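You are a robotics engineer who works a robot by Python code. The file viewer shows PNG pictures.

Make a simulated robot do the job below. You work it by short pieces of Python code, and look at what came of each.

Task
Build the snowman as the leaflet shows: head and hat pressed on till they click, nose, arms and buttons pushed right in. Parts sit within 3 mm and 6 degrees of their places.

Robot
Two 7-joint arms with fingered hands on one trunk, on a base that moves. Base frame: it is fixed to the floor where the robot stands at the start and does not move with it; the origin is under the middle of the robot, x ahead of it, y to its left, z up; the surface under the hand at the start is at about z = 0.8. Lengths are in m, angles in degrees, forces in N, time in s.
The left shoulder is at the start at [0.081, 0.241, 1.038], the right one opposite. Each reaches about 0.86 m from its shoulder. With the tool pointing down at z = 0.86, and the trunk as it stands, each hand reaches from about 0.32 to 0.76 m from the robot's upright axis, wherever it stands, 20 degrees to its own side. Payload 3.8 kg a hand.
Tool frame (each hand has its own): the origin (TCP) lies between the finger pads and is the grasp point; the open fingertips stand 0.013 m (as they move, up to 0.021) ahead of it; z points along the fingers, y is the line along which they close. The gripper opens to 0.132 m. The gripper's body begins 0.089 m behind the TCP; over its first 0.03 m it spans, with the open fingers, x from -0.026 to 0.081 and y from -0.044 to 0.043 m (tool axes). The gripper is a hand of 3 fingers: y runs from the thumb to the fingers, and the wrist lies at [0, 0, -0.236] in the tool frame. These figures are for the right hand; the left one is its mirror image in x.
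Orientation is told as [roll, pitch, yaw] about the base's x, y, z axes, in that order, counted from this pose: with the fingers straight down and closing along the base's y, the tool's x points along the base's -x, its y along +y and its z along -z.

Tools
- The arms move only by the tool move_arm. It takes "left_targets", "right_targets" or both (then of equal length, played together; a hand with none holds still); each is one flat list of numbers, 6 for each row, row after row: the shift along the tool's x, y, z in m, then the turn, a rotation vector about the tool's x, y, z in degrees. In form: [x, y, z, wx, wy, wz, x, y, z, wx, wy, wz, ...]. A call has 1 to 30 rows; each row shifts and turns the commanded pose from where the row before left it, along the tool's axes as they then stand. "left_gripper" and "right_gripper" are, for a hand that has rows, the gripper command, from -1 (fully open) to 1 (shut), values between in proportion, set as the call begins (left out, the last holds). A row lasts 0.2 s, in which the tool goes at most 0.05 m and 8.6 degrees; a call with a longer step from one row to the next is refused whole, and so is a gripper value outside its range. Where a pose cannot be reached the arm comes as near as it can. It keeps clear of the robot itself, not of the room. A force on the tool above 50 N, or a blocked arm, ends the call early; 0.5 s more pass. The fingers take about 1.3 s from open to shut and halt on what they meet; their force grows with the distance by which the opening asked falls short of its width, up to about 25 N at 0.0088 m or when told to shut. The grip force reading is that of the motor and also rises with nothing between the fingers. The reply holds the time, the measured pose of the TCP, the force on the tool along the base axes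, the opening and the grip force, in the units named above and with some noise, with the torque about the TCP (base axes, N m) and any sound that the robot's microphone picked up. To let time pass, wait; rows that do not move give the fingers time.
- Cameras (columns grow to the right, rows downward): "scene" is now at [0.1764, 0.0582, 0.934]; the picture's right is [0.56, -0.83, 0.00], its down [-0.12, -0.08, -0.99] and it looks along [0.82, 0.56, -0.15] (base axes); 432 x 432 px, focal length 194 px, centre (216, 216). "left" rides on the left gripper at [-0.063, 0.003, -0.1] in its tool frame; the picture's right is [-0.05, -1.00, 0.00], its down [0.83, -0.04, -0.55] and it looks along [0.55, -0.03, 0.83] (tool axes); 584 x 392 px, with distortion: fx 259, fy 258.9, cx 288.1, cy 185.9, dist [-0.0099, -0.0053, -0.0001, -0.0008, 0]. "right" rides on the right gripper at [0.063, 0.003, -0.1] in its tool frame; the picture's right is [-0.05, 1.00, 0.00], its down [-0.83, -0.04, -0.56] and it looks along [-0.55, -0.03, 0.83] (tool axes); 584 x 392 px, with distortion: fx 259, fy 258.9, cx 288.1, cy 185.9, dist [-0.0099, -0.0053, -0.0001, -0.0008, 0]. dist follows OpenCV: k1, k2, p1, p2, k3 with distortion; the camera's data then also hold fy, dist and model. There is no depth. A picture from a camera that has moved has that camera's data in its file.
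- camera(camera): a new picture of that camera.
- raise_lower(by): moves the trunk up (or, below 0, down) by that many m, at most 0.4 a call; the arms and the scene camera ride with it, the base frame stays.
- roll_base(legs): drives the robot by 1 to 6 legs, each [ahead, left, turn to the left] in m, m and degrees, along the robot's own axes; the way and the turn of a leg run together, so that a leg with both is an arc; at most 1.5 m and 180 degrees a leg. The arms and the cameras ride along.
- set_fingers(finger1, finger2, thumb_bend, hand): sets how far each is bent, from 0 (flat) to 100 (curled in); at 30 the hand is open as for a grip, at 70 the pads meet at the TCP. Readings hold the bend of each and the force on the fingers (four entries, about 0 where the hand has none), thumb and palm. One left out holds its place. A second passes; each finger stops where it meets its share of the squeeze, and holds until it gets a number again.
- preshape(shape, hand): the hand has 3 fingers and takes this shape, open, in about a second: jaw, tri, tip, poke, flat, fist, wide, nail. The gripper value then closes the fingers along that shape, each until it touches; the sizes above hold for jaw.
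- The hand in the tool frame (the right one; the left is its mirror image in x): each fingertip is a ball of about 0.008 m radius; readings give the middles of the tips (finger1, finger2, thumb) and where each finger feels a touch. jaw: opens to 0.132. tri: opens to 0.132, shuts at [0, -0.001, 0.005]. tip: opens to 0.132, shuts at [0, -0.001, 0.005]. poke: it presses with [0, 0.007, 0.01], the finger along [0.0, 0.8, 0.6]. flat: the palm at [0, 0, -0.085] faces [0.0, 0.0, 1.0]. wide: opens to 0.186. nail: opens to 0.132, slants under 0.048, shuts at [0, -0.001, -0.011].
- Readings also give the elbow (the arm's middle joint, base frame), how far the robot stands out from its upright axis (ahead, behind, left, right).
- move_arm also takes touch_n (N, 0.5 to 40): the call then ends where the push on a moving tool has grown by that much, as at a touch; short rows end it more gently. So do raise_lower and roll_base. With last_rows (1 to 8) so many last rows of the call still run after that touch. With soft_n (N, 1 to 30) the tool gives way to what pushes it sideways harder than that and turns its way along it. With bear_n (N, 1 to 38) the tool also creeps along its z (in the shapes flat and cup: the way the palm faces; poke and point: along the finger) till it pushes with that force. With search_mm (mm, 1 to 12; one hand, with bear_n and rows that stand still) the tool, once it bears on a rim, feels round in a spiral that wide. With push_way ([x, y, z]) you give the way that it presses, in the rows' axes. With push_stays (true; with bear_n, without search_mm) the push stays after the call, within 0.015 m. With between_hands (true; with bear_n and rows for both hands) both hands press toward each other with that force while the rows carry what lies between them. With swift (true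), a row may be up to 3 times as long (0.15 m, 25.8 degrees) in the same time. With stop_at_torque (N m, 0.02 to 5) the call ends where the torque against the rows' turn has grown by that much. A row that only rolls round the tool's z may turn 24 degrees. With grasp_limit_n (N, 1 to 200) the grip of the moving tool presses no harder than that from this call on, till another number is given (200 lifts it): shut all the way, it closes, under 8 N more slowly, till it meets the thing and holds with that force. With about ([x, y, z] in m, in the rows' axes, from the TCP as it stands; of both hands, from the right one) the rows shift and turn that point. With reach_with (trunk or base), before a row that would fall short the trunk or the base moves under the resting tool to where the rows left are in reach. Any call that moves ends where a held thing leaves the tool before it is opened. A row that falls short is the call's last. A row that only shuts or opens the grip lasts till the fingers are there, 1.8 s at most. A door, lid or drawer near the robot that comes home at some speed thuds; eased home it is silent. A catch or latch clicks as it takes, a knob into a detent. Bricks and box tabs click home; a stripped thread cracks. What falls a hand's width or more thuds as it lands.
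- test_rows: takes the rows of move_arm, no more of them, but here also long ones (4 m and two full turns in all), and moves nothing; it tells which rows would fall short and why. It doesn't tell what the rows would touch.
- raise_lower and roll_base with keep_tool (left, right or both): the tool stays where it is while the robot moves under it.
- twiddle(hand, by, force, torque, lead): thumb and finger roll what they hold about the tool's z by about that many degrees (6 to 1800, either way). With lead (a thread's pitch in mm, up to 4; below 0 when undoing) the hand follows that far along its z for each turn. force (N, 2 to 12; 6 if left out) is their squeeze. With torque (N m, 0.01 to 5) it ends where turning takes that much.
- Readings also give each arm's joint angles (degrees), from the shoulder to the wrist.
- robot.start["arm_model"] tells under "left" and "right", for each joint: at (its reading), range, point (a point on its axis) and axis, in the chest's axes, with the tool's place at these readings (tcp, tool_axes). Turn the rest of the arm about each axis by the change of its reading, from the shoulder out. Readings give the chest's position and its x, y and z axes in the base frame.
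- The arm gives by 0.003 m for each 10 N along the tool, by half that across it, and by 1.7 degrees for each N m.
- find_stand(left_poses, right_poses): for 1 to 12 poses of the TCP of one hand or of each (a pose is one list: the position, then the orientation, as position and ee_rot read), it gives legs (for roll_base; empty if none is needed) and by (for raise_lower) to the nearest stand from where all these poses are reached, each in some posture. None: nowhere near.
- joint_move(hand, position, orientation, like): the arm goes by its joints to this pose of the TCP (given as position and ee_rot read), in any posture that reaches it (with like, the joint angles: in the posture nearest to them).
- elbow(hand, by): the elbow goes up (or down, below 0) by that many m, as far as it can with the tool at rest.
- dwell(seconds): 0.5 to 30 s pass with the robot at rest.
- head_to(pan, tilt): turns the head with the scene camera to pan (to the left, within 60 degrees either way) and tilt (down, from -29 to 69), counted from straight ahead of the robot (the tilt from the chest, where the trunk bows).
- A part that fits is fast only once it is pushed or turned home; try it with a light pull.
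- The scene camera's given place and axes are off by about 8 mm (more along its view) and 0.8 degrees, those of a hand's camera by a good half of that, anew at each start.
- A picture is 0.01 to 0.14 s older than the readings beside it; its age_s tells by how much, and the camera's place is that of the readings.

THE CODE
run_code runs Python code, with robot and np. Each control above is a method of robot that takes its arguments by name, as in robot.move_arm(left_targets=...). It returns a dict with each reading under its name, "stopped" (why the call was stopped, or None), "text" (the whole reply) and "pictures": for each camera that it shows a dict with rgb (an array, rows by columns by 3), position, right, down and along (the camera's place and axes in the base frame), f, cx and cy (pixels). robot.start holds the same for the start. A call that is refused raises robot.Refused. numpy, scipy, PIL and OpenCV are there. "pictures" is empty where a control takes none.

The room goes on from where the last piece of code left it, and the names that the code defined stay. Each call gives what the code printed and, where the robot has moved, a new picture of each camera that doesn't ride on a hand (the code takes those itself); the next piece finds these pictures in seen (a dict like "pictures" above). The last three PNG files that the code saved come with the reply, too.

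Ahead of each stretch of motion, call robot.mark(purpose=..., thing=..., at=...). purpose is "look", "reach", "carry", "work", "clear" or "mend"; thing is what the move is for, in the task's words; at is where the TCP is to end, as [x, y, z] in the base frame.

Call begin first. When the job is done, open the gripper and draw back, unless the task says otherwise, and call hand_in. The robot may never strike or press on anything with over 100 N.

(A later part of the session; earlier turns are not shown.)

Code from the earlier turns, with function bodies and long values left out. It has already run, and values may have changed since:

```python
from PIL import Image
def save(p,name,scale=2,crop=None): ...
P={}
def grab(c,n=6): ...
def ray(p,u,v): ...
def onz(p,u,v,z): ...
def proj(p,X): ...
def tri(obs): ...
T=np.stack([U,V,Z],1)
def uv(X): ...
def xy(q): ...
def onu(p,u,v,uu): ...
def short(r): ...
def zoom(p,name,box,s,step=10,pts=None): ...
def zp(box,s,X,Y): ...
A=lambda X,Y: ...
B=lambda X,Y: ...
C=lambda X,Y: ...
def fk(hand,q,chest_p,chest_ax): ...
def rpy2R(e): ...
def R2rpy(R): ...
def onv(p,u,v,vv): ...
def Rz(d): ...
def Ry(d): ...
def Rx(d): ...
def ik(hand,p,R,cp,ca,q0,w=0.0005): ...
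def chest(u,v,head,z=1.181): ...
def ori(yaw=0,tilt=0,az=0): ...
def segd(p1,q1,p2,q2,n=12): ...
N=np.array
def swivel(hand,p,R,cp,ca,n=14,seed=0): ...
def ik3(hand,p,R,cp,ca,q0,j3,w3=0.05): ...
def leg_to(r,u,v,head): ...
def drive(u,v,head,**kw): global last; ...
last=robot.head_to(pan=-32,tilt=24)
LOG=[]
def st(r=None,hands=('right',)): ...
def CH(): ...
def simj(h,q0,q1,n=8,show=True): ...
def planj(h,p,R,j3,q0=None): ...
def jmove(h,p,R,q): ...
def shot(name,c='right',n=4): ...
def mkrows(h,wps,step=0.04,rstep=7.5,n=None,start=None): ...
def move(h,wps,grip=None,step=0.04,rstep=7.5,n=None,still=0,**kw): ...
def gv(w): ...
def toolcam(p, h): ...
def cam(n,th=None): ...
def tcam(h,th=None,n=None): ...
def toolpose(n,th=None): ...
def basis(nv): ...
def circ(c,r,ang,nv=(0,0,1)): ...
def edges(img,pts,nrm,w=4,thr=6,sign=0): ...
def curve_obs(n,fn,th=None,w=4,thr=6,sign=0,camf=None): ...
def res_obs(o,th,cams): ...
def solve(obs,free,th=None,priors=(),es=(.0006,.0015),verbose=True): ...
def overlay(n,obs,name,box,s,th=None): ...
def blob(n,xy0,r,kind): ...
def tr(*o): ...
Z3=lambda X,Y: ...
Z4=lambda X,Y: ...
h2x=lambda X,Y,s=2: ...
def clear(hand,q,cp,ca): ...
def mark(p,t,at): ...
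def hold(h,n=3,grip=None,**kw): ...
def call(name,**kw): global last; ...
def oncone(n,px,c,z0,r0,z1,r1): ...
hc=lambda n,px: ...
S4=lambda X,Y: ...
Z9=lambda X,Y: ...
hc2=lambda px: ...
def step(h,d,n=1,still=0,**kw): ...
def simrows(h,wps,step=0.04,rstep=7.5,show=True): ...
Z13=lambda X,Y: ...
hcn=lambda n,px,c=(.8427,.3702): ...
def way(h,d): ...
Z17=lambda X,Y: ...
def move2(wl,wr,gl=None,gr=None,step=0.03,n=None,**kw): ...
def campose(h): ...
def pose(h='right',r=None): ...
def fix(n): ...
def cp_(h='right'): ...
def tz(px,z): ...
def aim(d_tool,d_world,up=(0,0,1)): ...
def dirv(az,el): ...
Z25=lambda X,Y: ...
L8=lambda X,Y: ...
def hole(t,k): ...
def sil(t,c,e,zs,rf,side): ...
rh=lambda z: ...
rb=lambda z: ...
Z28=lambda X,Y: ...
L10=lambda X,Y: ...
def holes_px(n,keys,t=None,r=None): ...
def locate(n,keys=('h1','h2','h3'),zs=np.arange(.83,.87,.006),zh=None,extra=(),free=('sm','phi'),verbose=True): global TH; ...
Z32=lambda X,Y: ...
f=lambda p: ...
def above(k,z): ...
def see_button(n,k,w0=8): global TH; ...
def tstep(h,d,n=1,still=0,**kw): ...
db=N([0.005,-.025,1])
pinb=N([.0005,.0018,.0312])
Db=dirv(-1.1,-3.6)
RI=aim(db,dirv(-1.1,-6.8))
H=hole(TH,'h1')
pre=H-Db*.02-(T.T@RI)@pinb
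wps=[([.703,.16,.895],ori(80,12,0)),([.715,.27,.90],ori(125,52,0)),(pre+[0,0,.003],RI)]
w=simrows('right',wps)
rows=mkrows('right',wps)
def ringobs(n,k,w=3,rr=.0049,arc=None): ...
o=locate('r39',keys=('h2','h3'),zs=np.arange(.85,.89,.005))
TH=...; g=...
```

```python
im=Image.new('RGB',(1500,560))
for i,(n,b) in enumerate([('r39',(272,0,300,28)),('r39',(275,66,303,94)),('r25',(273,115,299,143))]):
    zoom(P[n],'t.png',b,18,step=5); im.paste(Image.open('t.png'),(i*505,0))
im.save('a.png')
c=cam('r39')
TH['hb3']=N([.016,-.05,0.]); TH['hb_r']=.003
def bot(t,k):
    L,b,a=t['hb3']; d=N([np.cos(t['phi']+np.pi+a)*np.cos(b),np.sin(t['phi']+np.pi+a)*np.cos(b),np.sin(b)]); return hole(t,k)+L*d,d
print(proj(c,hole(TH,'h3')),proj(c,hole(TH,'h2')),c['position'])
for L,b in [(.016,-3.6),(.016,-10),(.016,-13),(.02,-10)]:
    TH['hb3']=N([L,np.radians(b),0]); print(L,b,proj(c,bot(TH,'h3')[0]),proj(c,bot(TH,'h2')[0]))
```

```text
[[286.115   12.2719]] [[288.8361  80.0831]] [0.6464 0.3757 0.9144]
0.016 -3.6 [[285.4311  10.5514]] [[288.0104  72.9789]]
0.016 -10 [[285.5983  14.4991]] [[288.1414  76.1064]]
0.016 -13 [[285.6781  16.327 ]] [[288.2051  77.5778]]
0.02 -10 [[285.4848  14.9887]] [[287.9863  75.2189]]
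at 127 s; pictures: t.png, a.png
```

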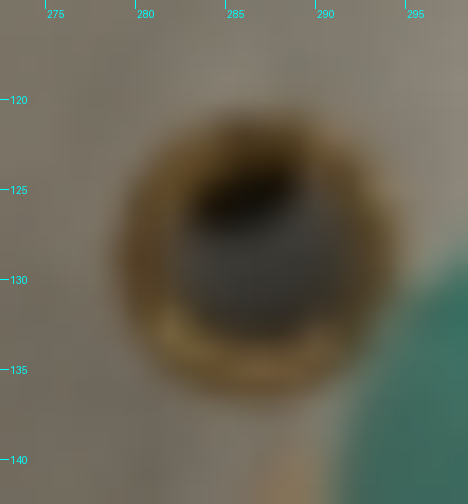

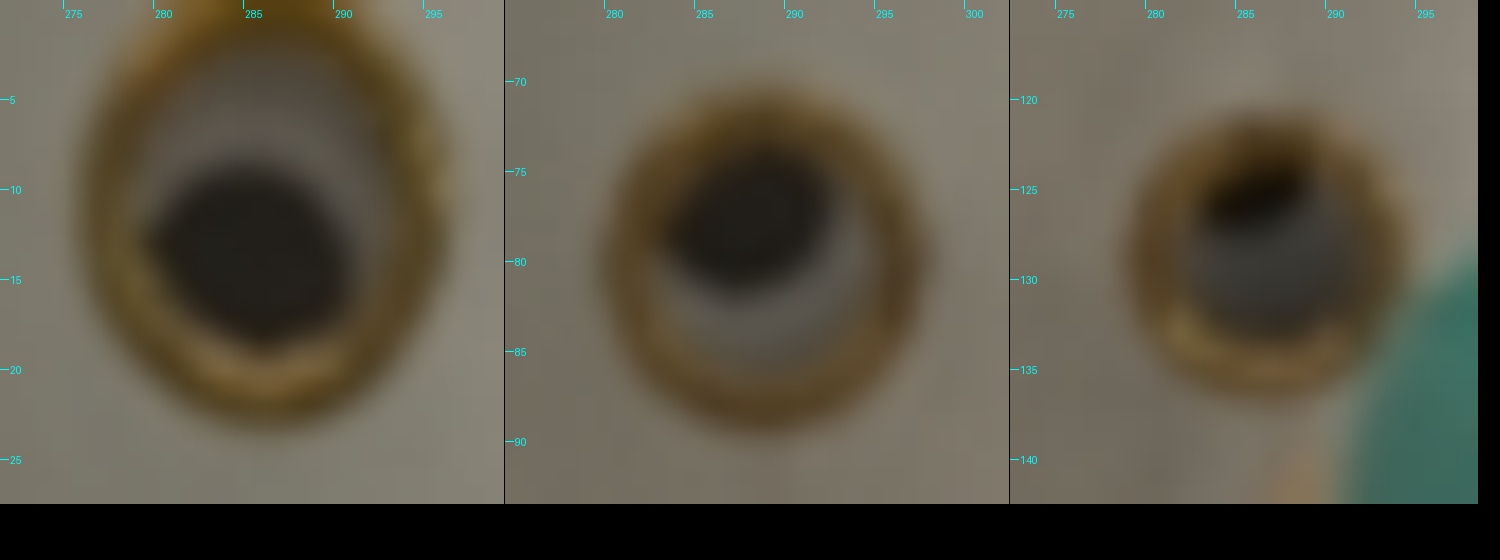

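```python
Db=dirv(np.degrees(TH['phi'])-180,-10.5); RI=aim(db,Db); pinb=N([.0007,.002,.0317]); fix('r39')
H=hole(TH,'h1'); tgt=H-Db*.004-(T.T@RI)@pinb; print(tgt)
mark('work','the yellow button',tgt+Db*.02)
move('right',[(tgt,RI)],step=0.005,rstep=1.5); st(); cp_()
shot('r40')
def relocate(n,keys,zs,verbose=False):
    global TH
    TH['e_'+n]=np.zeros(6); sm0=TH['sm'].copy(); ph=TH['phi']
    for w in (6,3,2.5):
        g=[ringobs(n,k,w,arc=a) for k,a in keys]+[curve_obs(n,lambda t,c,e,s=s:sil(t,c,e,zs,rb,s),w=w,thr=3) for s in (1,-1)]
        TH=solve(g,['e_'+n],es=(.0015,.0008),verbose=False)
    p,R=toolpose(n); fix(n); print(n,'e',TH['e_'+n][:3],'tool',p); return g,p,R
FULL=np.arange(0,360,20.)
g,p,R=relocate('r40',[('h2',FULL),('h3',FULL)],np.arange(.85,.89,.005))
def off(k,p,R,pin,D):
    d=p+R@pin-hole(TH,k); a=d@D; l=d-a*D; print('pin end: along',round(a,4),'across',l); return a,l
off('h1',p,R,pinb,Db); overlay('r40',g,'a.png',(240,0,350,200),6)
```

```text
[0.7572 0.3727 0.8397]
   [ move_arm ] left_still pressing with : 18
   [ move_arm ] left_touch : [[-0.0099, 0.0238, 0.0031], [0.0109, 0.023, 0.0044], [0.0002, -0.0237, 0.0032]]
   [ move_arm ] right_touch : [[0.0078, 0.0078, 0.0065], [-0.0059, 0.0069, 0.0049], [-0.0006, -0.0059, 0.0037]]
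t 128.6 base [0.2096 0.4439] 12.2 chest z 1.1809 stops 1
right tcp [0.7597 0.3738 0.8392] z [ 0.98  -0.048 -0.191] y [-0.049 -0.999 -0.001] F [-1.3  0.1 -0.2] Tq [0.   0.03 0.01]
   q [88.4, 27.4, -132.1, 104.1, 6.8, -101.7, -117.1] elbow [0.605 0.242 1.134] clr 0.039 table
   w 0.0085 gf 10.3 tip bend [68.0, 69.0, 67.0] ff [6.2, 4.4, 0.0, 0.0, 7.5, 0.0] tips [[0.0116, 0.0121, 0.0047], [-0.0114, 0.0105, 0.0045], [0.0001, -0.0132, 0.0028]]
right pose [0.7583 0.3725 0.8394] z [ 0.9801 -0.0498 -0.192 ] y [-0.0505 -0.9987  0.0016]
r40 e [ 0.0002  0.0005 -0.    ] tool [0.7576 0.3721 0.8394]
pin end: along -0.0036 across [-0.0001 -0.0006 -0.0004]
at 129 s; pictures: scene, a.png
```

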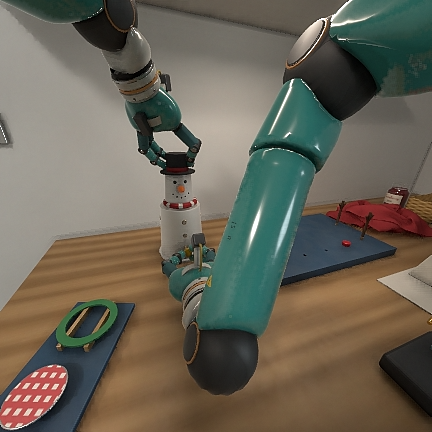

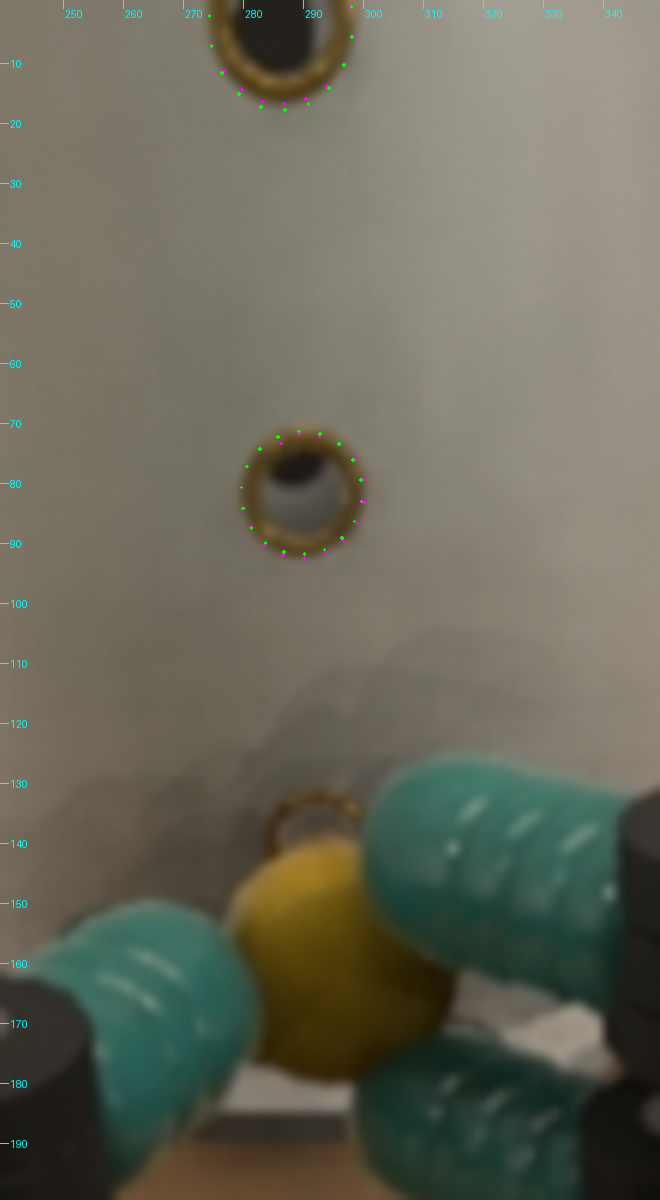

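```python
p1=p+[0,.0005,.0006]
move('right',[(p1+Db*.002,None),(p1+Db*.0205,None)],step=0.003,touch_n=4); st()
shot('r41'); g,p,R=relocate('r41',[('h2',FULL)],np.arange(.85,.885,.005)); off('h1',p,R,pinb,Db); overlay('r41',g,'a.png',(240,50,350,210),6)
```

```text
[ move_arm ] left_still pressing with : 18
   [ move_arm ] left_touch : [[-0.0104, 0.0238, 0.0022], [0.0109, 0.0222, 0.0046], [0.0002, -0.0234, 0.0027]]
   [ move_arm ] right_touch : [[0.0095, 0.0085, 0.0074], [-0.0061, 0.0071, 0.0047], [-0.0005, -0.0059, 0.0044]]
t 130.5 base [0.2096 0.4439] 12.2 chest z 1.1806 stops 1
right tcp [0.7783 0.374  0.8345] z [ 0.98  -0.05  -0.191] y [-0.051 -0.999 -0.   ] F [-1.3 -1.   0.8] Tq [-0.01 -0.03 -0.02]
   q [86.0, 29.7, -128.7, 100.6, 3.5, -98.5, -121.0] elbow [0.603 0.227 1.127] clr 0.034 table
   w 0.0086 gf 10.3 tip bend [68.0, 69.0, 67.0] ff [7.7, 4.5, 0.0, 0.0, 7.7, 0.0] tips [[0.0116, 0.0121, 0.0047], [-0.0114, 0.0105, 0.0045], [0.0001, -0.0132, 0.0028]]
r41 e [0.0003 0.0011 0.0009] tool [0.7765 0.3724 0.8354]
pin end: along 0.0157 across [-0.0001  0.0002 -0.0008]
at 131 s; pictures: scene, a.png
```

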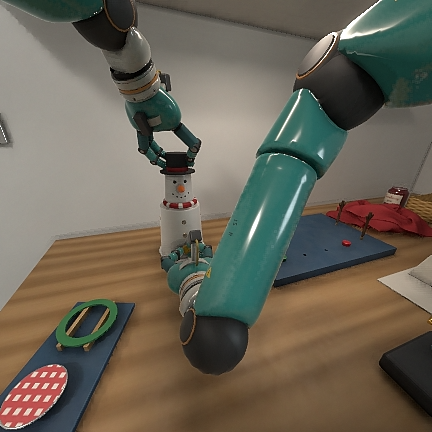

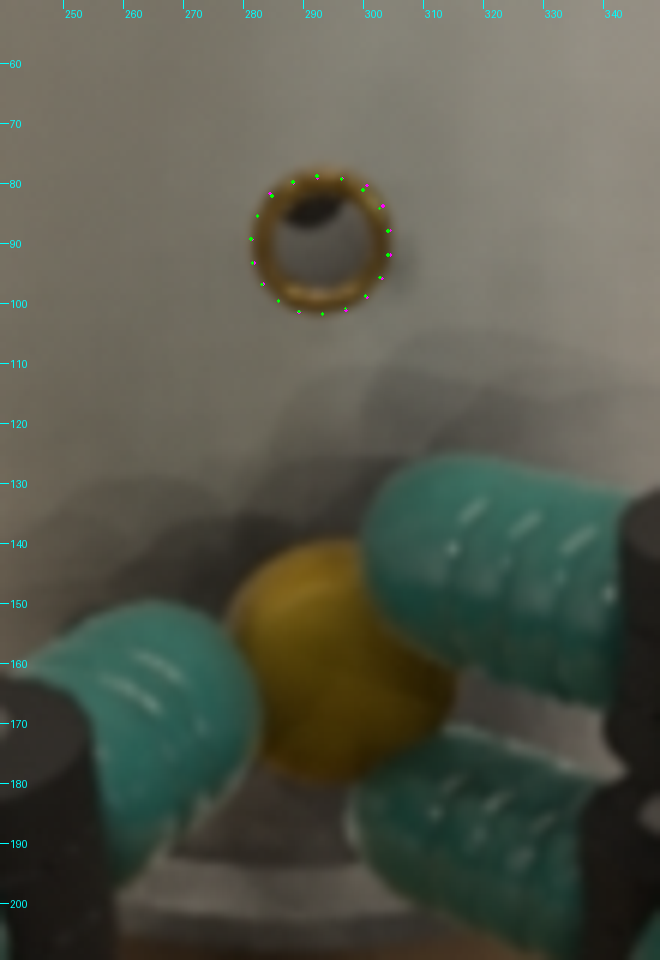

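```python
def call(name,**kw):
    global last
    r=getattr(robot,name)(**kw); LOG.append((name,kw,{k:v for k,v in r.items() if k!='pictures'})); last=r
    if r['stopped']: print('STOPPED',name,':',r['stopped'][:160])
    for k in r:
        if k not in robot.start and k not in ('pictures','stops so far') and not k.startswith('stopped in') and 'joints allow' not in k and not (QUIETL and k.startswith('left_')):
            print('   [',name,']',k,':',uv(r[k]).round(2) if 'mean force' in k else r[k])
    return r
QUIETL=True
hold('right',7,bear_n=12,push_way=way('right',Db)); st(); print('left',last.get('left_still pressing with'),uv(last['left_ft_force']))
shot('r42'); g,p,R=relocate('r42',[('h2',FULL)],np.arange(.85,.885,.005)); off('h1',p,R,pinb,Db); overlay('r42',g,'a.png',(240,50,350,210),6)
```

```text
[ move_arm ] right_mean force : [-8.93 -1.9   4.24]
   [ move_arm ] right_touch : [[0.0137, 0.0084, 0.0093], [-0.0064, 0.0062, 0.005], [0.0002, -0.0071, 0.0043]]
t 132.1 base [0.2096 0.4439] 12.2 chest z 1.1829 stops 1
right tcp [0.7786 0.3729 0.8343] z [ 0.981 -0.053 -0.187] y [-0.054 -0.999 -0.   ] F [-10.3  -1.9   4.9] Tq [-0.01 -0.18 -0.14]
   q [85.9, 29.5, -128.7, 99.9, 3.5, -98.3, -121.0] elbow [0.605 0.23  1.126] clr 0.035 table
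   w 0.0098 gf 9.9 tip bend [68.0, 69.0, 67.0] ff [17.7, 4.7, 0.1, 0.0, 9.6, 0.1] tips [[0.0117, 0.0113, 0.0038], [-0.0114, 0.0105, 0.0045], [0.0001, -0.0132, 0.0028]]
left 18 [ 1.5017 -1.5443 16.6   ]
r42 e [ 0.0001 -0.0006  0.0005] tool [0.7774 0.372  0.835 ]
pin end: along 0.0167 across [-0.0002 -0.0004 -0.0009]
at 132 s; pictures: scene, a.png
```

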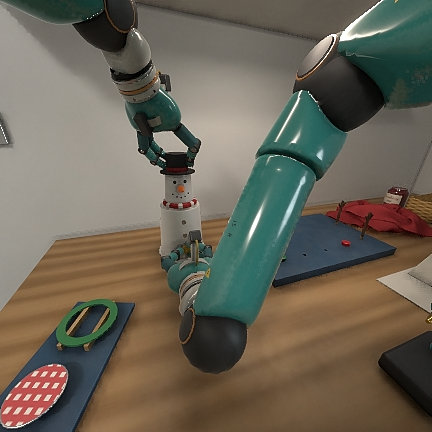

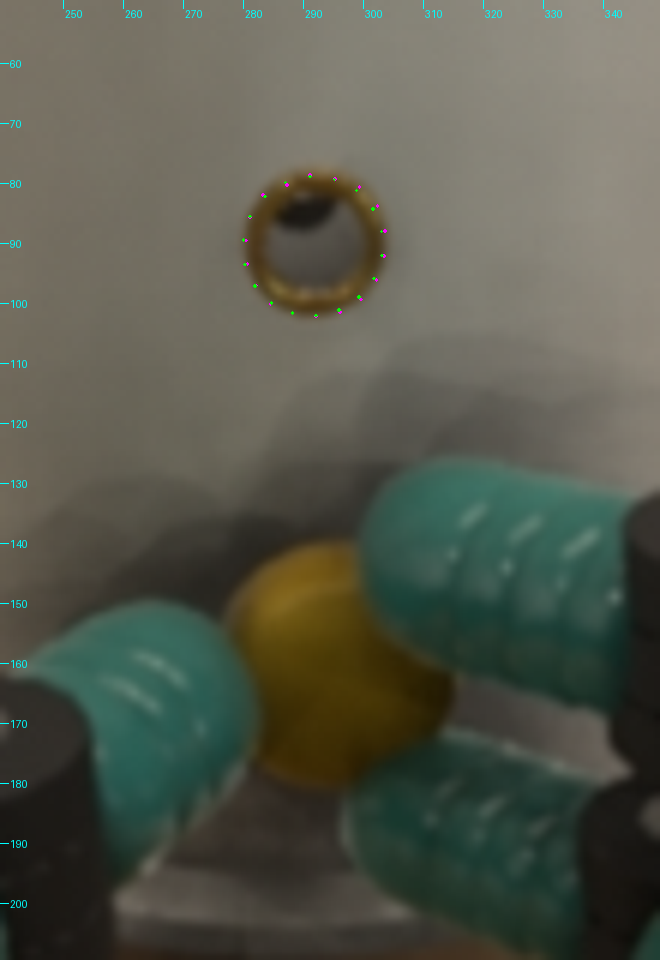

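```python
step('right',-Db*.007+[0,0,.0005],n=2,grip=gv(.02)); st()
step('right',-Db*.009,n=2)
hold('right',1,grip=gv(.002)); st()
shot('r43'); g,p,R=relocate('r43',[('h2',FULL)],np.arange(.85,.885,.005)); off('h1',p,R,N([0,.003,.0317]),Db); overlay('r43',g,'a.png',(240,50,350,210),6)
```

```text
t 133.0 base [0.2097 0.4439] 12.2 chest z 1.1801 stops 1
right tcp [0.7785 0.3751 0.8362] z [ 0.98  -0.048 -0.193] y [-0.049 -0.999 -0.   ] F [ 0.7  0.8 -0.2] Tq [-0.02  0.01  0.01]
   q [86.2, 29.8, -128.7, 100.7, 3.6, -98.5, -121.1] elbow [0.605 0.226 1.127] clr 0.035 table
   w 0.0173 gf 0.1 tip bend [66.0, 66.0, 64.0] ff [0.0, 0.1, 0.1, 0.0, 0.0, 0.0] tips [[0.0127, 0.0156, 0.0043], [-0.0123, 0.0131, 0.0049], [-0.0002, -0.0188, 0.0035]]
   [ move_arm ] right_mean force : [-0.08 -0.12  0.25]
t 135.4 base [0.2096 0.4439] 12.2 chest z 1.1802 stops 1
right tcp [0.7698 0.3743 0.839 ] z [ 0.98  -0.048 -0.193] y [-0.049 -0.999 -0.   ] F [ 0.8  0.2 -0.3] Tq [-0.01  0.   -0.03]
   q [86.2, 29.7, -128.6, 102.6, 3.7, -100.3, -121.1] elbow [0.602 0.226 1.129] clr 0.037 table
   w 0.0 gf 10.1 tip bend [71.0, 71.0, 70.0] ff [0.0, 0.0, 0.0, 0.0, 0.1, 0.0] tips [[0.0119, 0.0057, 0.0046], [-0.0122, 0.0046, 0.0047], [0.0004, -0.0047, 0.0022]]
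r43 e [-0.0006 -0.0012  0.0006] tool [0.7667 0.3736 0.8389]
pin end: along 0.0054 across [0.     0.0001 0.0001]
at 135 s; pictures: scene, a.png
```

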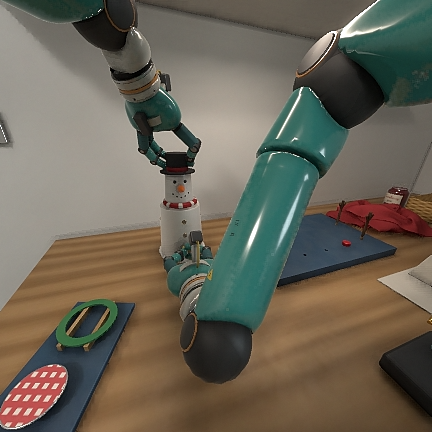

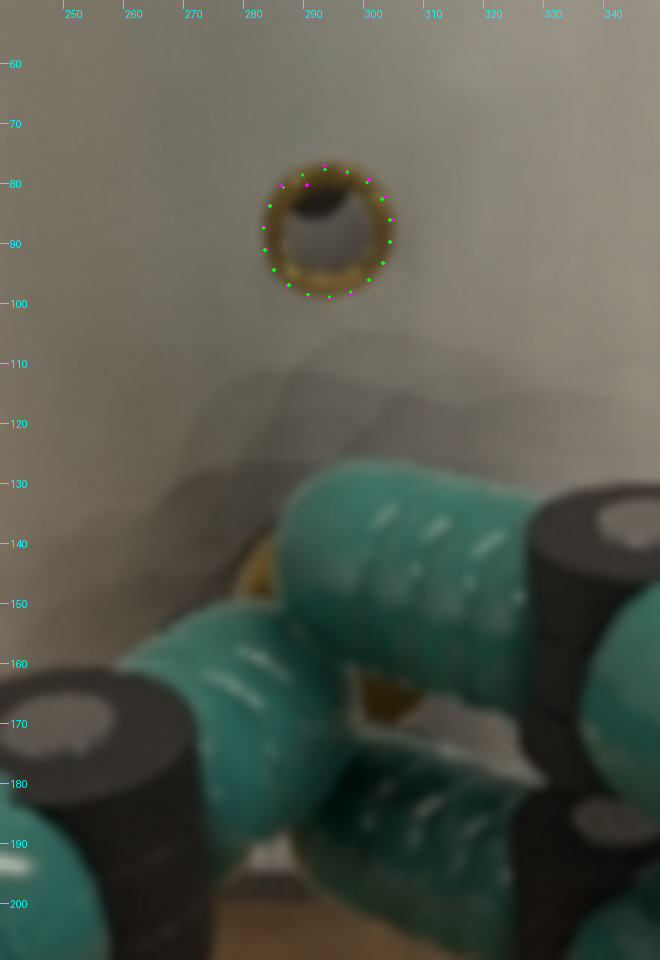

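```python
hold('right',8,bear_n=12,push_way=way('right',Db)); st()
shot('r44'); g,p,R=relocate('r44',[('h2',FULL)],np.arange(.85,.885,.005)); off('h1',p,R,N([0,.003,.0317]),Db); overlay('r44',g,'a.png',(240,50,350,210),6)
```

```text
[ move_arm ] right_mean force : [-9.22 -0.87  3.67]
   [ move_arm ] right_touch : [[0.0077, 0.0018, 0.0092], None, None]
t 137.2 base [0.2096 0.4439] 12.2 chest z 1.1811 stops 1
right tcp [0.772  0.3738 0.8377] z [ 0.981 -0.046 -0.191] y [-0.047 -0.999 -0.001] F [-10.8  -1.4   5.2] Tq [-0.  -0.1  0. ]
   q [86.1, 29.6, -128.6, 101.7, 3.6, -99.5, -121.1] elbow [0.602 0.226 1.129] clr 0.037 table
   w 0.0 gf 10.3 tip bend [72.0, 72.0, 72.0] ff [9.4, 0.0, 0.1, 0.0, 0.1, 0.1] tips [[0.0121, 0.0041, 0.0044], [-0.0117, 0.0045, 0.004], [-0.0005, -0.0029, 0.0019]]
r44 e [-0.0003  0.0009  0.0016] tool [0.7699 0.3736 0.838 ]
pin end: along 0.0087 across [-0.      0.0002 -0.0001]
at 137 s; pictures: scene, a.png
```

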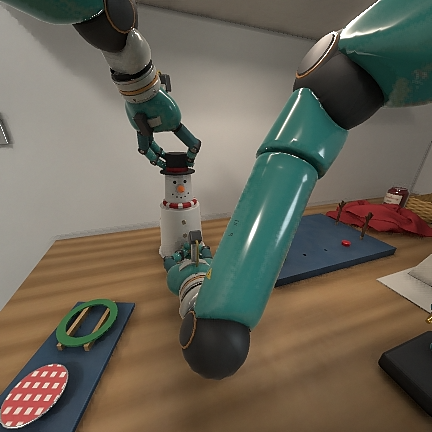

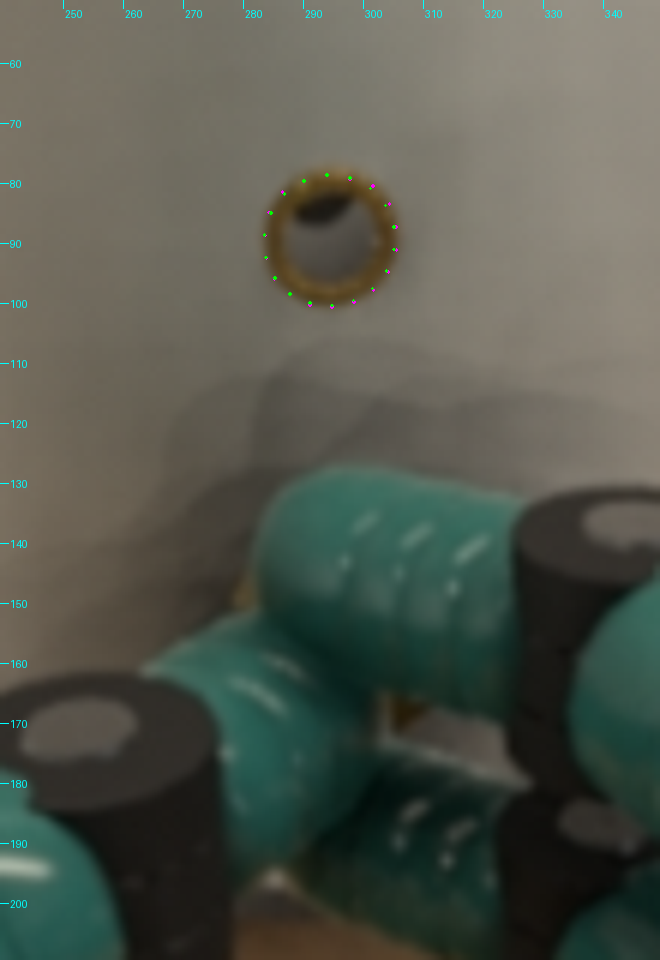

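```python
step('right',-Db*.007,n=2,grip=gv(.026),still=1); st()
shot('r45'); g,p,R=relocate('r45',[('h2',FULL)],np.arange(.85,.885,.005)); off('h1',p,R,N([0,.003,.0317]),Db)
def btn_model(k,s,ang,el=-10.5):
    d=dirv(np.degrees(TH['phi'])-180,el); return circ(hole(TH,k)-d*s,.0093,ang,-d)
A36=np.arange(0,360,15.)
zoom(P['r45'],'a.png',(255,115,335,195),12,pts=np.r_[proj(cam('r45'),btn_model('h1',.001,A36)),proj(cam('r45'),btn_model('h1',.010,A36))])
```

```text
t 138.2 base [0.2097 0.4439] 12.2 chest z 1.1816 stops 1
right tcp [0.7703 0.375  0.8392] z [ 0.98  -0.048 -0.193] y [-0.049 -0.999 -0.   ] F [0.1 0.7 0. ] Tq [-0.02 -0.   -0.01]
   q [86.3, 29.8, -128.6, 102.6, 3.6, -100.1, -121.1] elbow [0.603 0.224 1.128] clr 0.039 table
   w 0.0251 gf 0.1 tip bend [62.0, 62.0, 63.0] ff [0.0, 0.0, 0.0, 0.0, 0.0, 0.1] tips [[0.012, 0.0191, 0.0052], [-0.0118, 0.0213, 0.0047], [0.0001, -0.0223, 0.0043]]
r45 e [ 0.0006  0.0007 -0.0002] tool [0.768  0.3728 0.839 ]
pin end: along 0.0067 across [ 0.     -0.0006  0.0003]
at 138 s; pictures: scene, a.png
```

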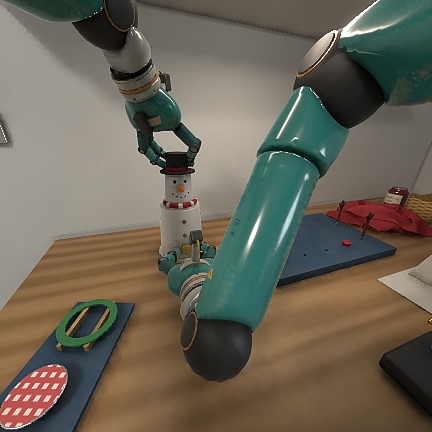

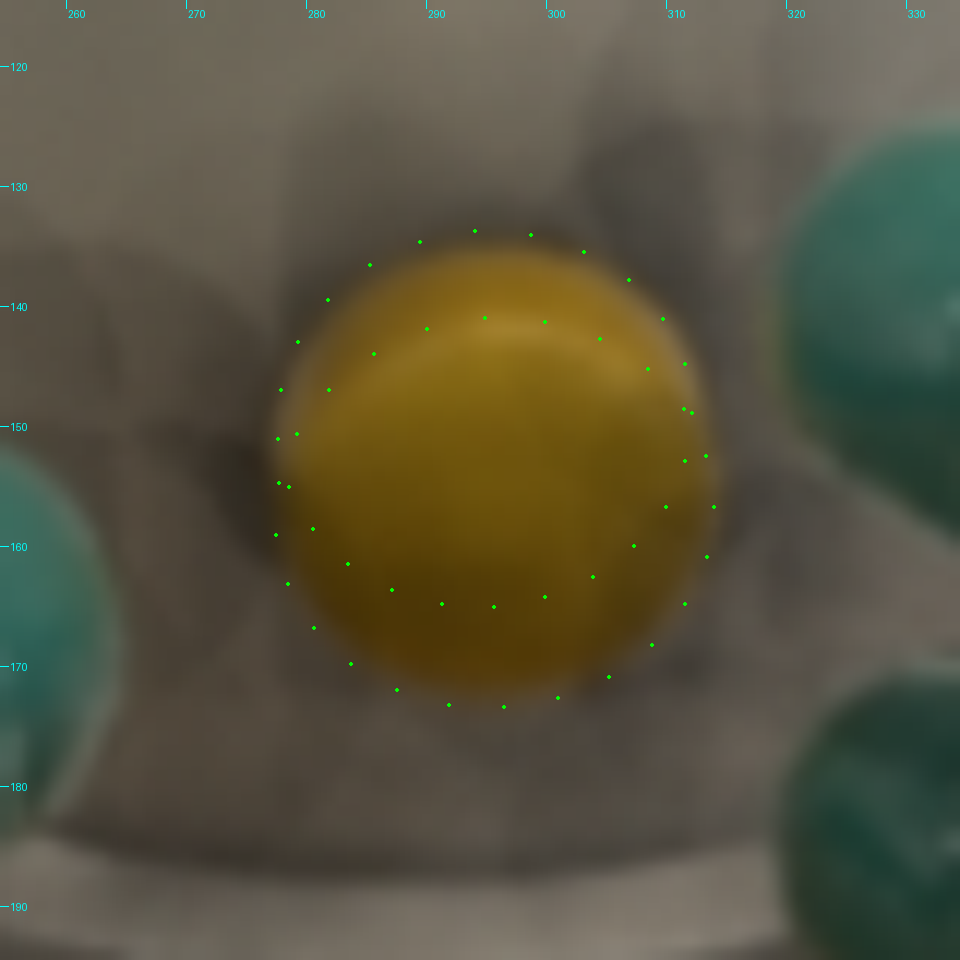

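```python
step('right',Db*.009+[0,.0005,0],n=2,grip=gv(.019))
hold('right',1,grip=1,grasp_limit_n=10)
if last['right_finger forces'][4]<6: hold('right',1,grip=1)
hold('right',3); st()
shot('r46'); g,p,R=relocate('r46',[('h2',FULL)],np.arange(.85,.885,.005)); off('h1',p,R,N([0,.003,.0317]),Db)
step('right',-Db*.002,n=1,still=4); st()
shot('r47'); g,p,R=relocate('r47',[('h2',FULL)],np.arange(.85,.885,.005)); off('h1',p,R,N([0,.003,.0317]),Db)
im=Image.new('RGB',(1400,1000))
for i,n in enumerate(['r46','r47']): zoom(P[n],'t.png',(260,70,347,195),8); im.paste(Image.open('t.png'),(i*700,0))
im.save('a.png')
```

```text
[ move_arm ] right_mean force : [-2.08 -1.74  0.52]
   [ move_arm ] right_touch : [[0.0158, 0.0107, 0.0158], None, [0.0003, -0.0071, 0.0067]]
   [ move_arm ] right_mean force : [-2.92 -2.15  0.54]
   [ move_arm ] right_touch : [[0.0079, 0.0069, 0.0088], [-0.0081, 0.0084, 0.0088], [-0.0004, -0.0064, 0.0066]]
   [ move_arm ] right_mean force : [-2.19 -1.55  0.8 ]
   [ move_arm ] right_touch : [[0.0076, 0.0064, 0.009], [-0.0077, 0.009, 0.0087], [-0.0001, -0.0049, 0.0068]]
t 141.2 base [0.2096 0.4439] 12.2 chest z 1.1817 stops 1
right tcp [0.7777 0.374  0.8377] z [ 0.98  -0.05  -0.193] y [-0.051 -0.999  0.   ] F [-2.4 -1.1  0.5] Tq [ 0.03 -0.   -0.02]
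   q [86.2, 29.8, -128.5, 101.0, 3.7, -98.6, -121.2] elbow [0.605 0.228 1.126] clr 0.037 table
   w 0.0064 gf 5.0 tip bend [69.0, 67.0, 68.0] ff [4.1, 2.9, 0.0, 0.1, 4.5, 0.1] tips [[0.0118, 0.0099, 0.0049], [-0.012, 0.0139, 0.0049], [-0.0001, -0.011, 0.0032]]
r46 e [-0.0002 -0.0019  0.0007] tool [0.7763 0.3729 0.837 ]
pin end: along 0.0152 across [-0.     -0.0004 -0.0001]
   [ move_arm ] right_mean force : [-0.9  -0.37  0.6 ]
   [ move_arm ] right_touch : [[0.0069, 0.0072, 0.0077], [-0.0081, 0.009, 0.0092], [0.0003, -0.006, 0.0084]]
t 142.3 base [0.2096 0.4439] 12.2 chest z 1.1817 stops 1
right tcp [0.7774 0.3738 0.8377] z [ 0.98  -0.048 -0.193] y [-0.049 -0.999 -0.   ] F [-0.6  0.2  1. ] Tq [0.   0.   0.02]
   q [86.2, 29.9, -128.6, 101.1, 3.6, -98.7, -121.2] elbow [0.605 0.225 1.128] clr 0.037 table
   w 0.0064 gf 4.6 tip bend [69.0, 68.0, 68.0] ff [2.9, 2.4, 0.1, 0.0, 4.3, 0.0] tips [[0.0118, 0.0099, 0.0049], [-0.0119, 0.0118, 0.0047], [-0.0001, -0.011, 0.0032]]
r47 e [-0.0008 -0.0018  0.001 ] tool [0.7755 0.3728 0.8373]
pin end: along 0.0143 across [-0.     -0.0005  0.0001]
at 142 s; pictures: scene, t.png, a.png
```

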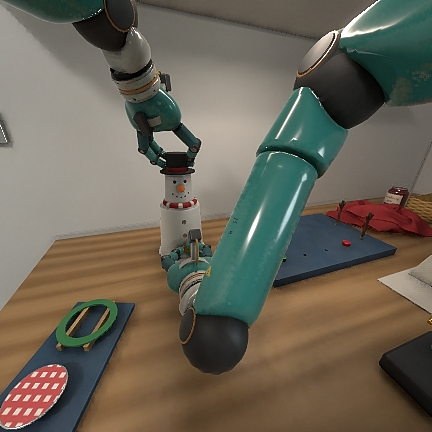

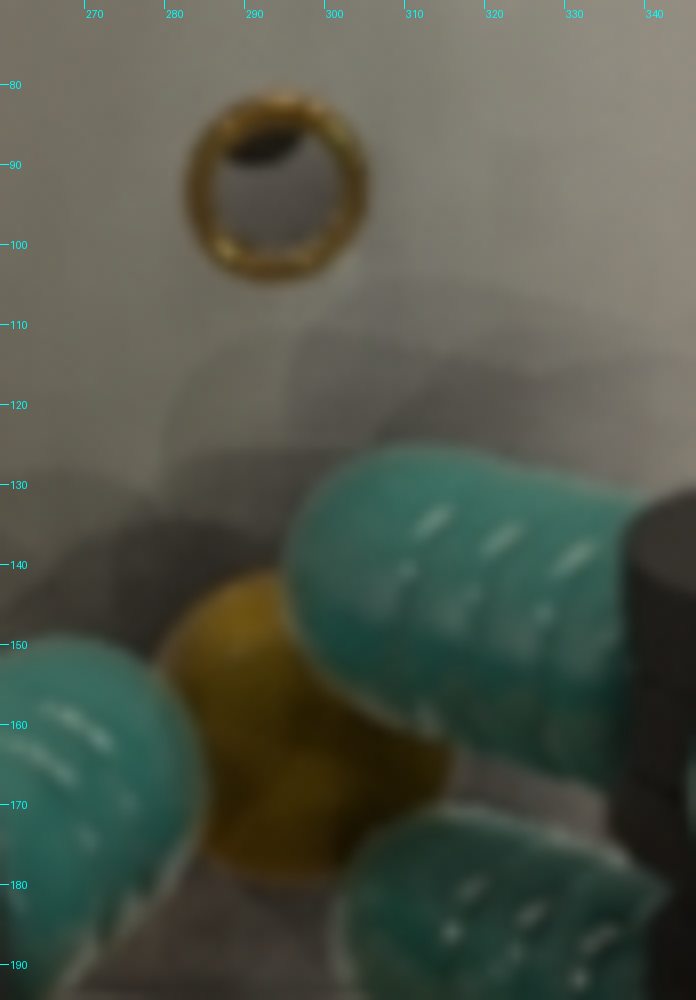

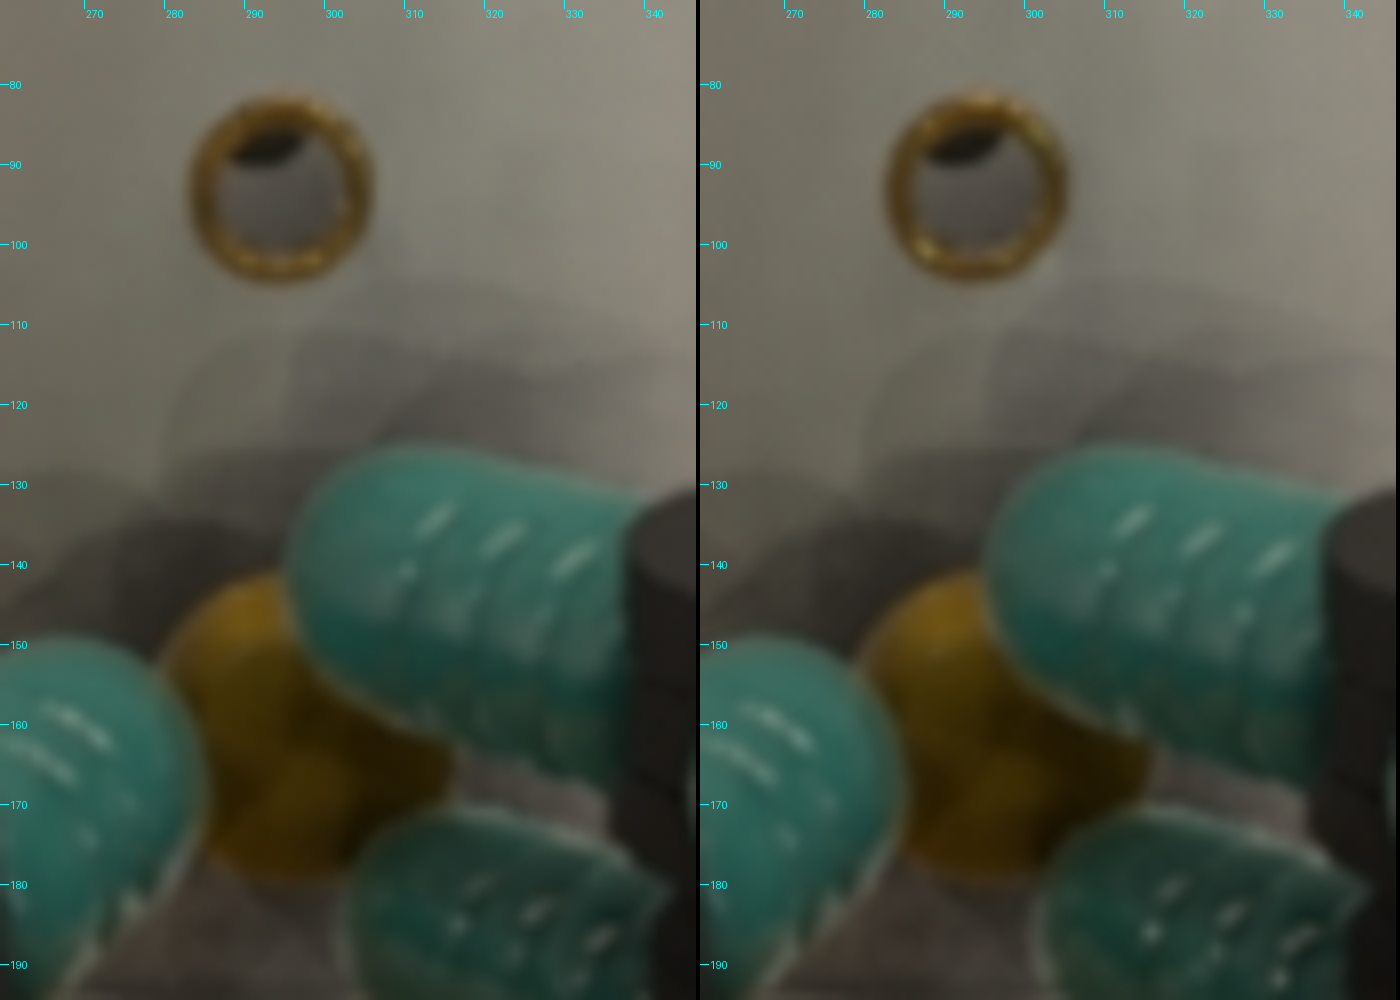

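```python
step('right',-Db*.0022,n=1,still=4); st()
shot('r48'); g,p,R=relocate('r48',[('h2',FULL)],np.arange(.85,.885,.005)); off('h1',p,R,N([0,.003,.0317]),Db)
im=Image.new('RGB',(1400,1000))
for i,n in enumerate(['r47','r48']): zoom(P[n],'t.png',(260,70,347,195),8); im.paste(Image.open('t.png'),(i*700,0))
im.save('t.png')
```

```text
[ move_arm ] right_mean force : [-0.82 -1.81  2.34]
   [ move_arm ] right_touch : [[0.0068, 0.0051, 0.0135], [-0.0071, 0.0087, 0.0142], [-0.0002, -0.0063, 0.0121]]
t 143.7 base [0.2096 0.4439] 12.2 chest z 1.1817 stops 1
right tcp [0.7751 0.3735 0.8373] z [ 0.98  -0.05  -0.191] y [-0.051 -0.999  0.   ] F [-0.7 -2.4  2.8] Tq [-0.01 -0.02 -0.06]
   q [86.2, 29.8, -128.5, 101.6, 3.6, -99.4, -121.2] elbow [0.604 0.226 1.126] clr 0.038 table
   w 0.0041 gf 9.7 tip bend [70.0, 69.0, 71.0] ff [4.3, 3.5, 0.0, 0.0, 4.4, 0.0] tips [[0.0118, 0.0072, 0.0054], [-0.0122, 0.0101, 0.0053], [0.0002, -0.0079, 0.0022]]
r48 e [0.0002 0.0007 0.0006] tool [0.7721 0.3723 0.838 ]
pin end: along 0.0109 across [ 0.     -0.001   0.0002]
at 144 s; pictures: scene, t.png
```

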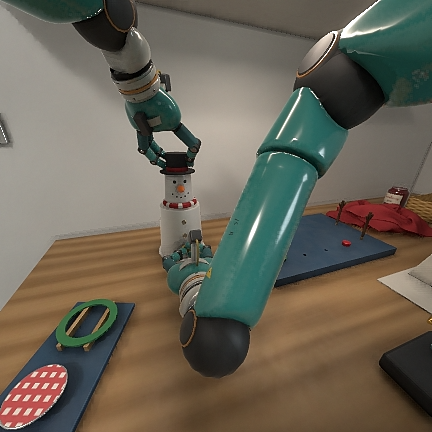

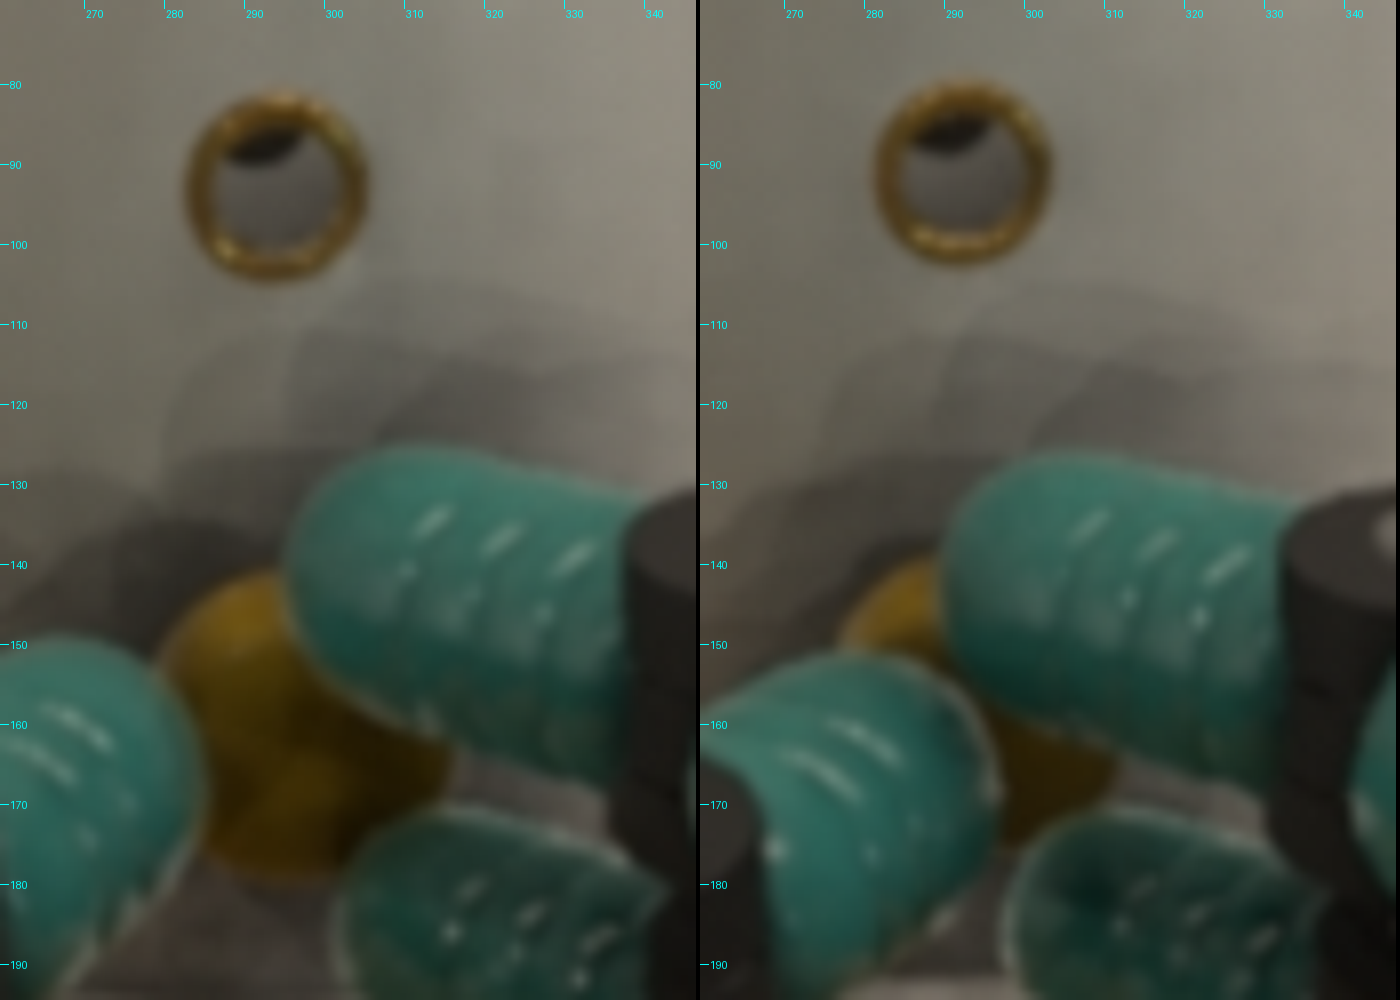

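```python
step('right',-Db*.0018+[0,-.0005,.0007],n=1,still=3); st()
shot('r49'); g,p,R=relocate('r49',[('h2',FULL)],np.arange(.85,.885,.005)); off('h1',p,R,N([0,.003,.0317]),Db)
zoom(P['r49'],'t.png',(260,70,347,195),7)
```

```text
[ move_arm ] right_mean force : [ 1.5  -2.31  2.  ]
   [ move_arm ] right_touch : [[0.0067, 0.0052, 0.0134], [-0.007, 0.0091, 0.0141], [0.0001, -0.0066, 0.0126]]
t 144.6 base [0.2096 0.4439] 12.2 chest z 1.1817 stops 1
right tcp [0.7749 0.3737 0.8375] z [ 0.98  -0.05  -0.191] y [-0.051 -0.999  0.   ] F [ 1.9 -2.4  1.4] Tq [-0.01 -0.03 -0.04]
   q [86.2, 29.8, -128.5, 101.7, 3.6, -99.5, -121.2] elbow [0.604 0.226 1.126] clr 0.038 table
   w 0.004 gf 9.8 tip bend [71.0, 69.0, 69.0] ff [5.1, 3.8, 0.0, 0.1, 4.3, 0.0] tips [[0.0118, 0.0072, 0.0054], [-0.0122, 0.0101, 0.0053], [0.0002, -0.0079, 0.0022]]
r49 e [-0.      0.0007  0.0006] tool [0.7716 0.3725 0.8382]
pin end: along 0.0104 across [ 0.     -0.0008  0.0003]
at 145 s; pictures: scene, t.png
```

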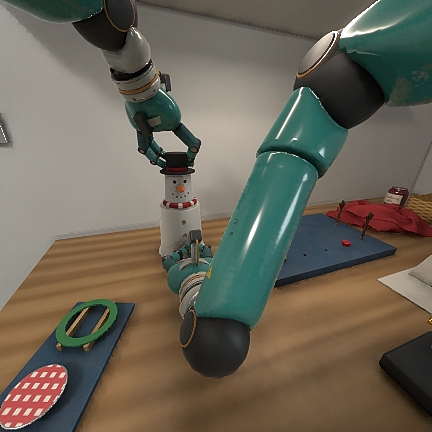

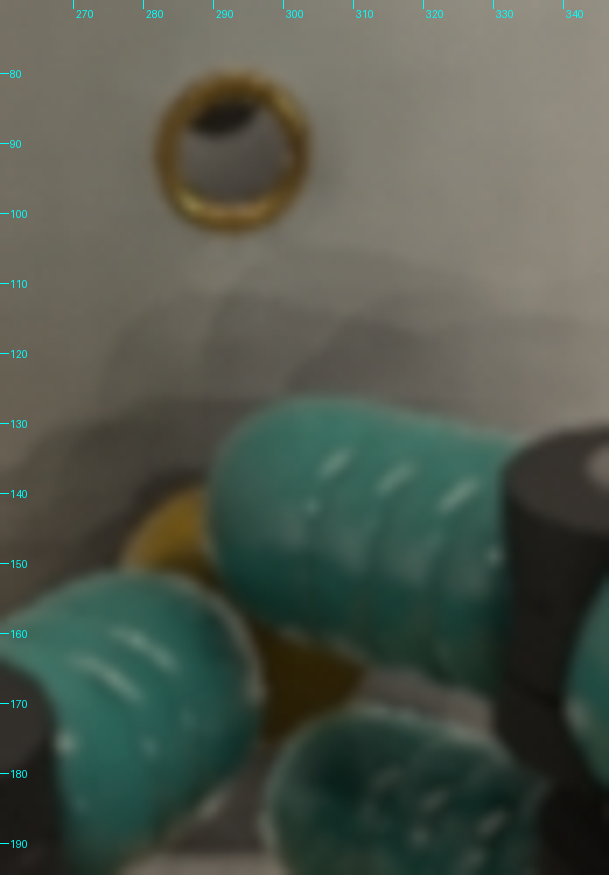

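```python
step('right',-Db*.0006+[0,-.0014,.001],n=1,still=4); st()
shot('r50'); g,p,R=relocate('r50',[('h2',FULL)],np.arange(.85,.885,.005)); off('h1',p,R,N([0,.003,.0317]),Db)
zoom(P['r50'],'t.png',(260,70,347,195),7)
```

```text
[ move_arm ] right_mean force : [ 0.01 -0.62 -0.42]
   [ move_arm ] right_touch : [[0.007, 0.0042, 0.013], [-0.006, 0.0082, 0.0136], [-0.0016, -0.0086, 0.0118]]
t 145.7 base [0.2096 0.4439] 12.2 chest z 1.1817 stops 1
right tcp [0.7722 0.373  0.8398] z [ 0.98  -0.048 -0.193] y [-0.049 -0.999 -0.   ] F [ 0.1 -0.3  0.1] Tq [-0.01 -0.01  0.01]
   q [86.4, 30.0, -128.5, 102.3, 3.6, -99.6, -121.2] elbow [0.603 0.224 1.133] clr 0.04 table
   w 0.0041 gf 7.1 tip bend [71.0, 70.0, 69.0] ff [2.2, 3.0, 0.1, 0.0, 2.6, 0.0] tips [[0.0119, 0.0064, 0.0038], [-0.011, 0.0101, 0.0038], [0.0002, -0.0079, 0.0022]]
r50 e [-0.0002 -0.0005  0.0012] tool [0.7709 0.3722 0.8396]
pin end: along 0.0095 across [ 0.0002 -0.0011  0.0015]
at 146 s; pictures: scene, t.png
```

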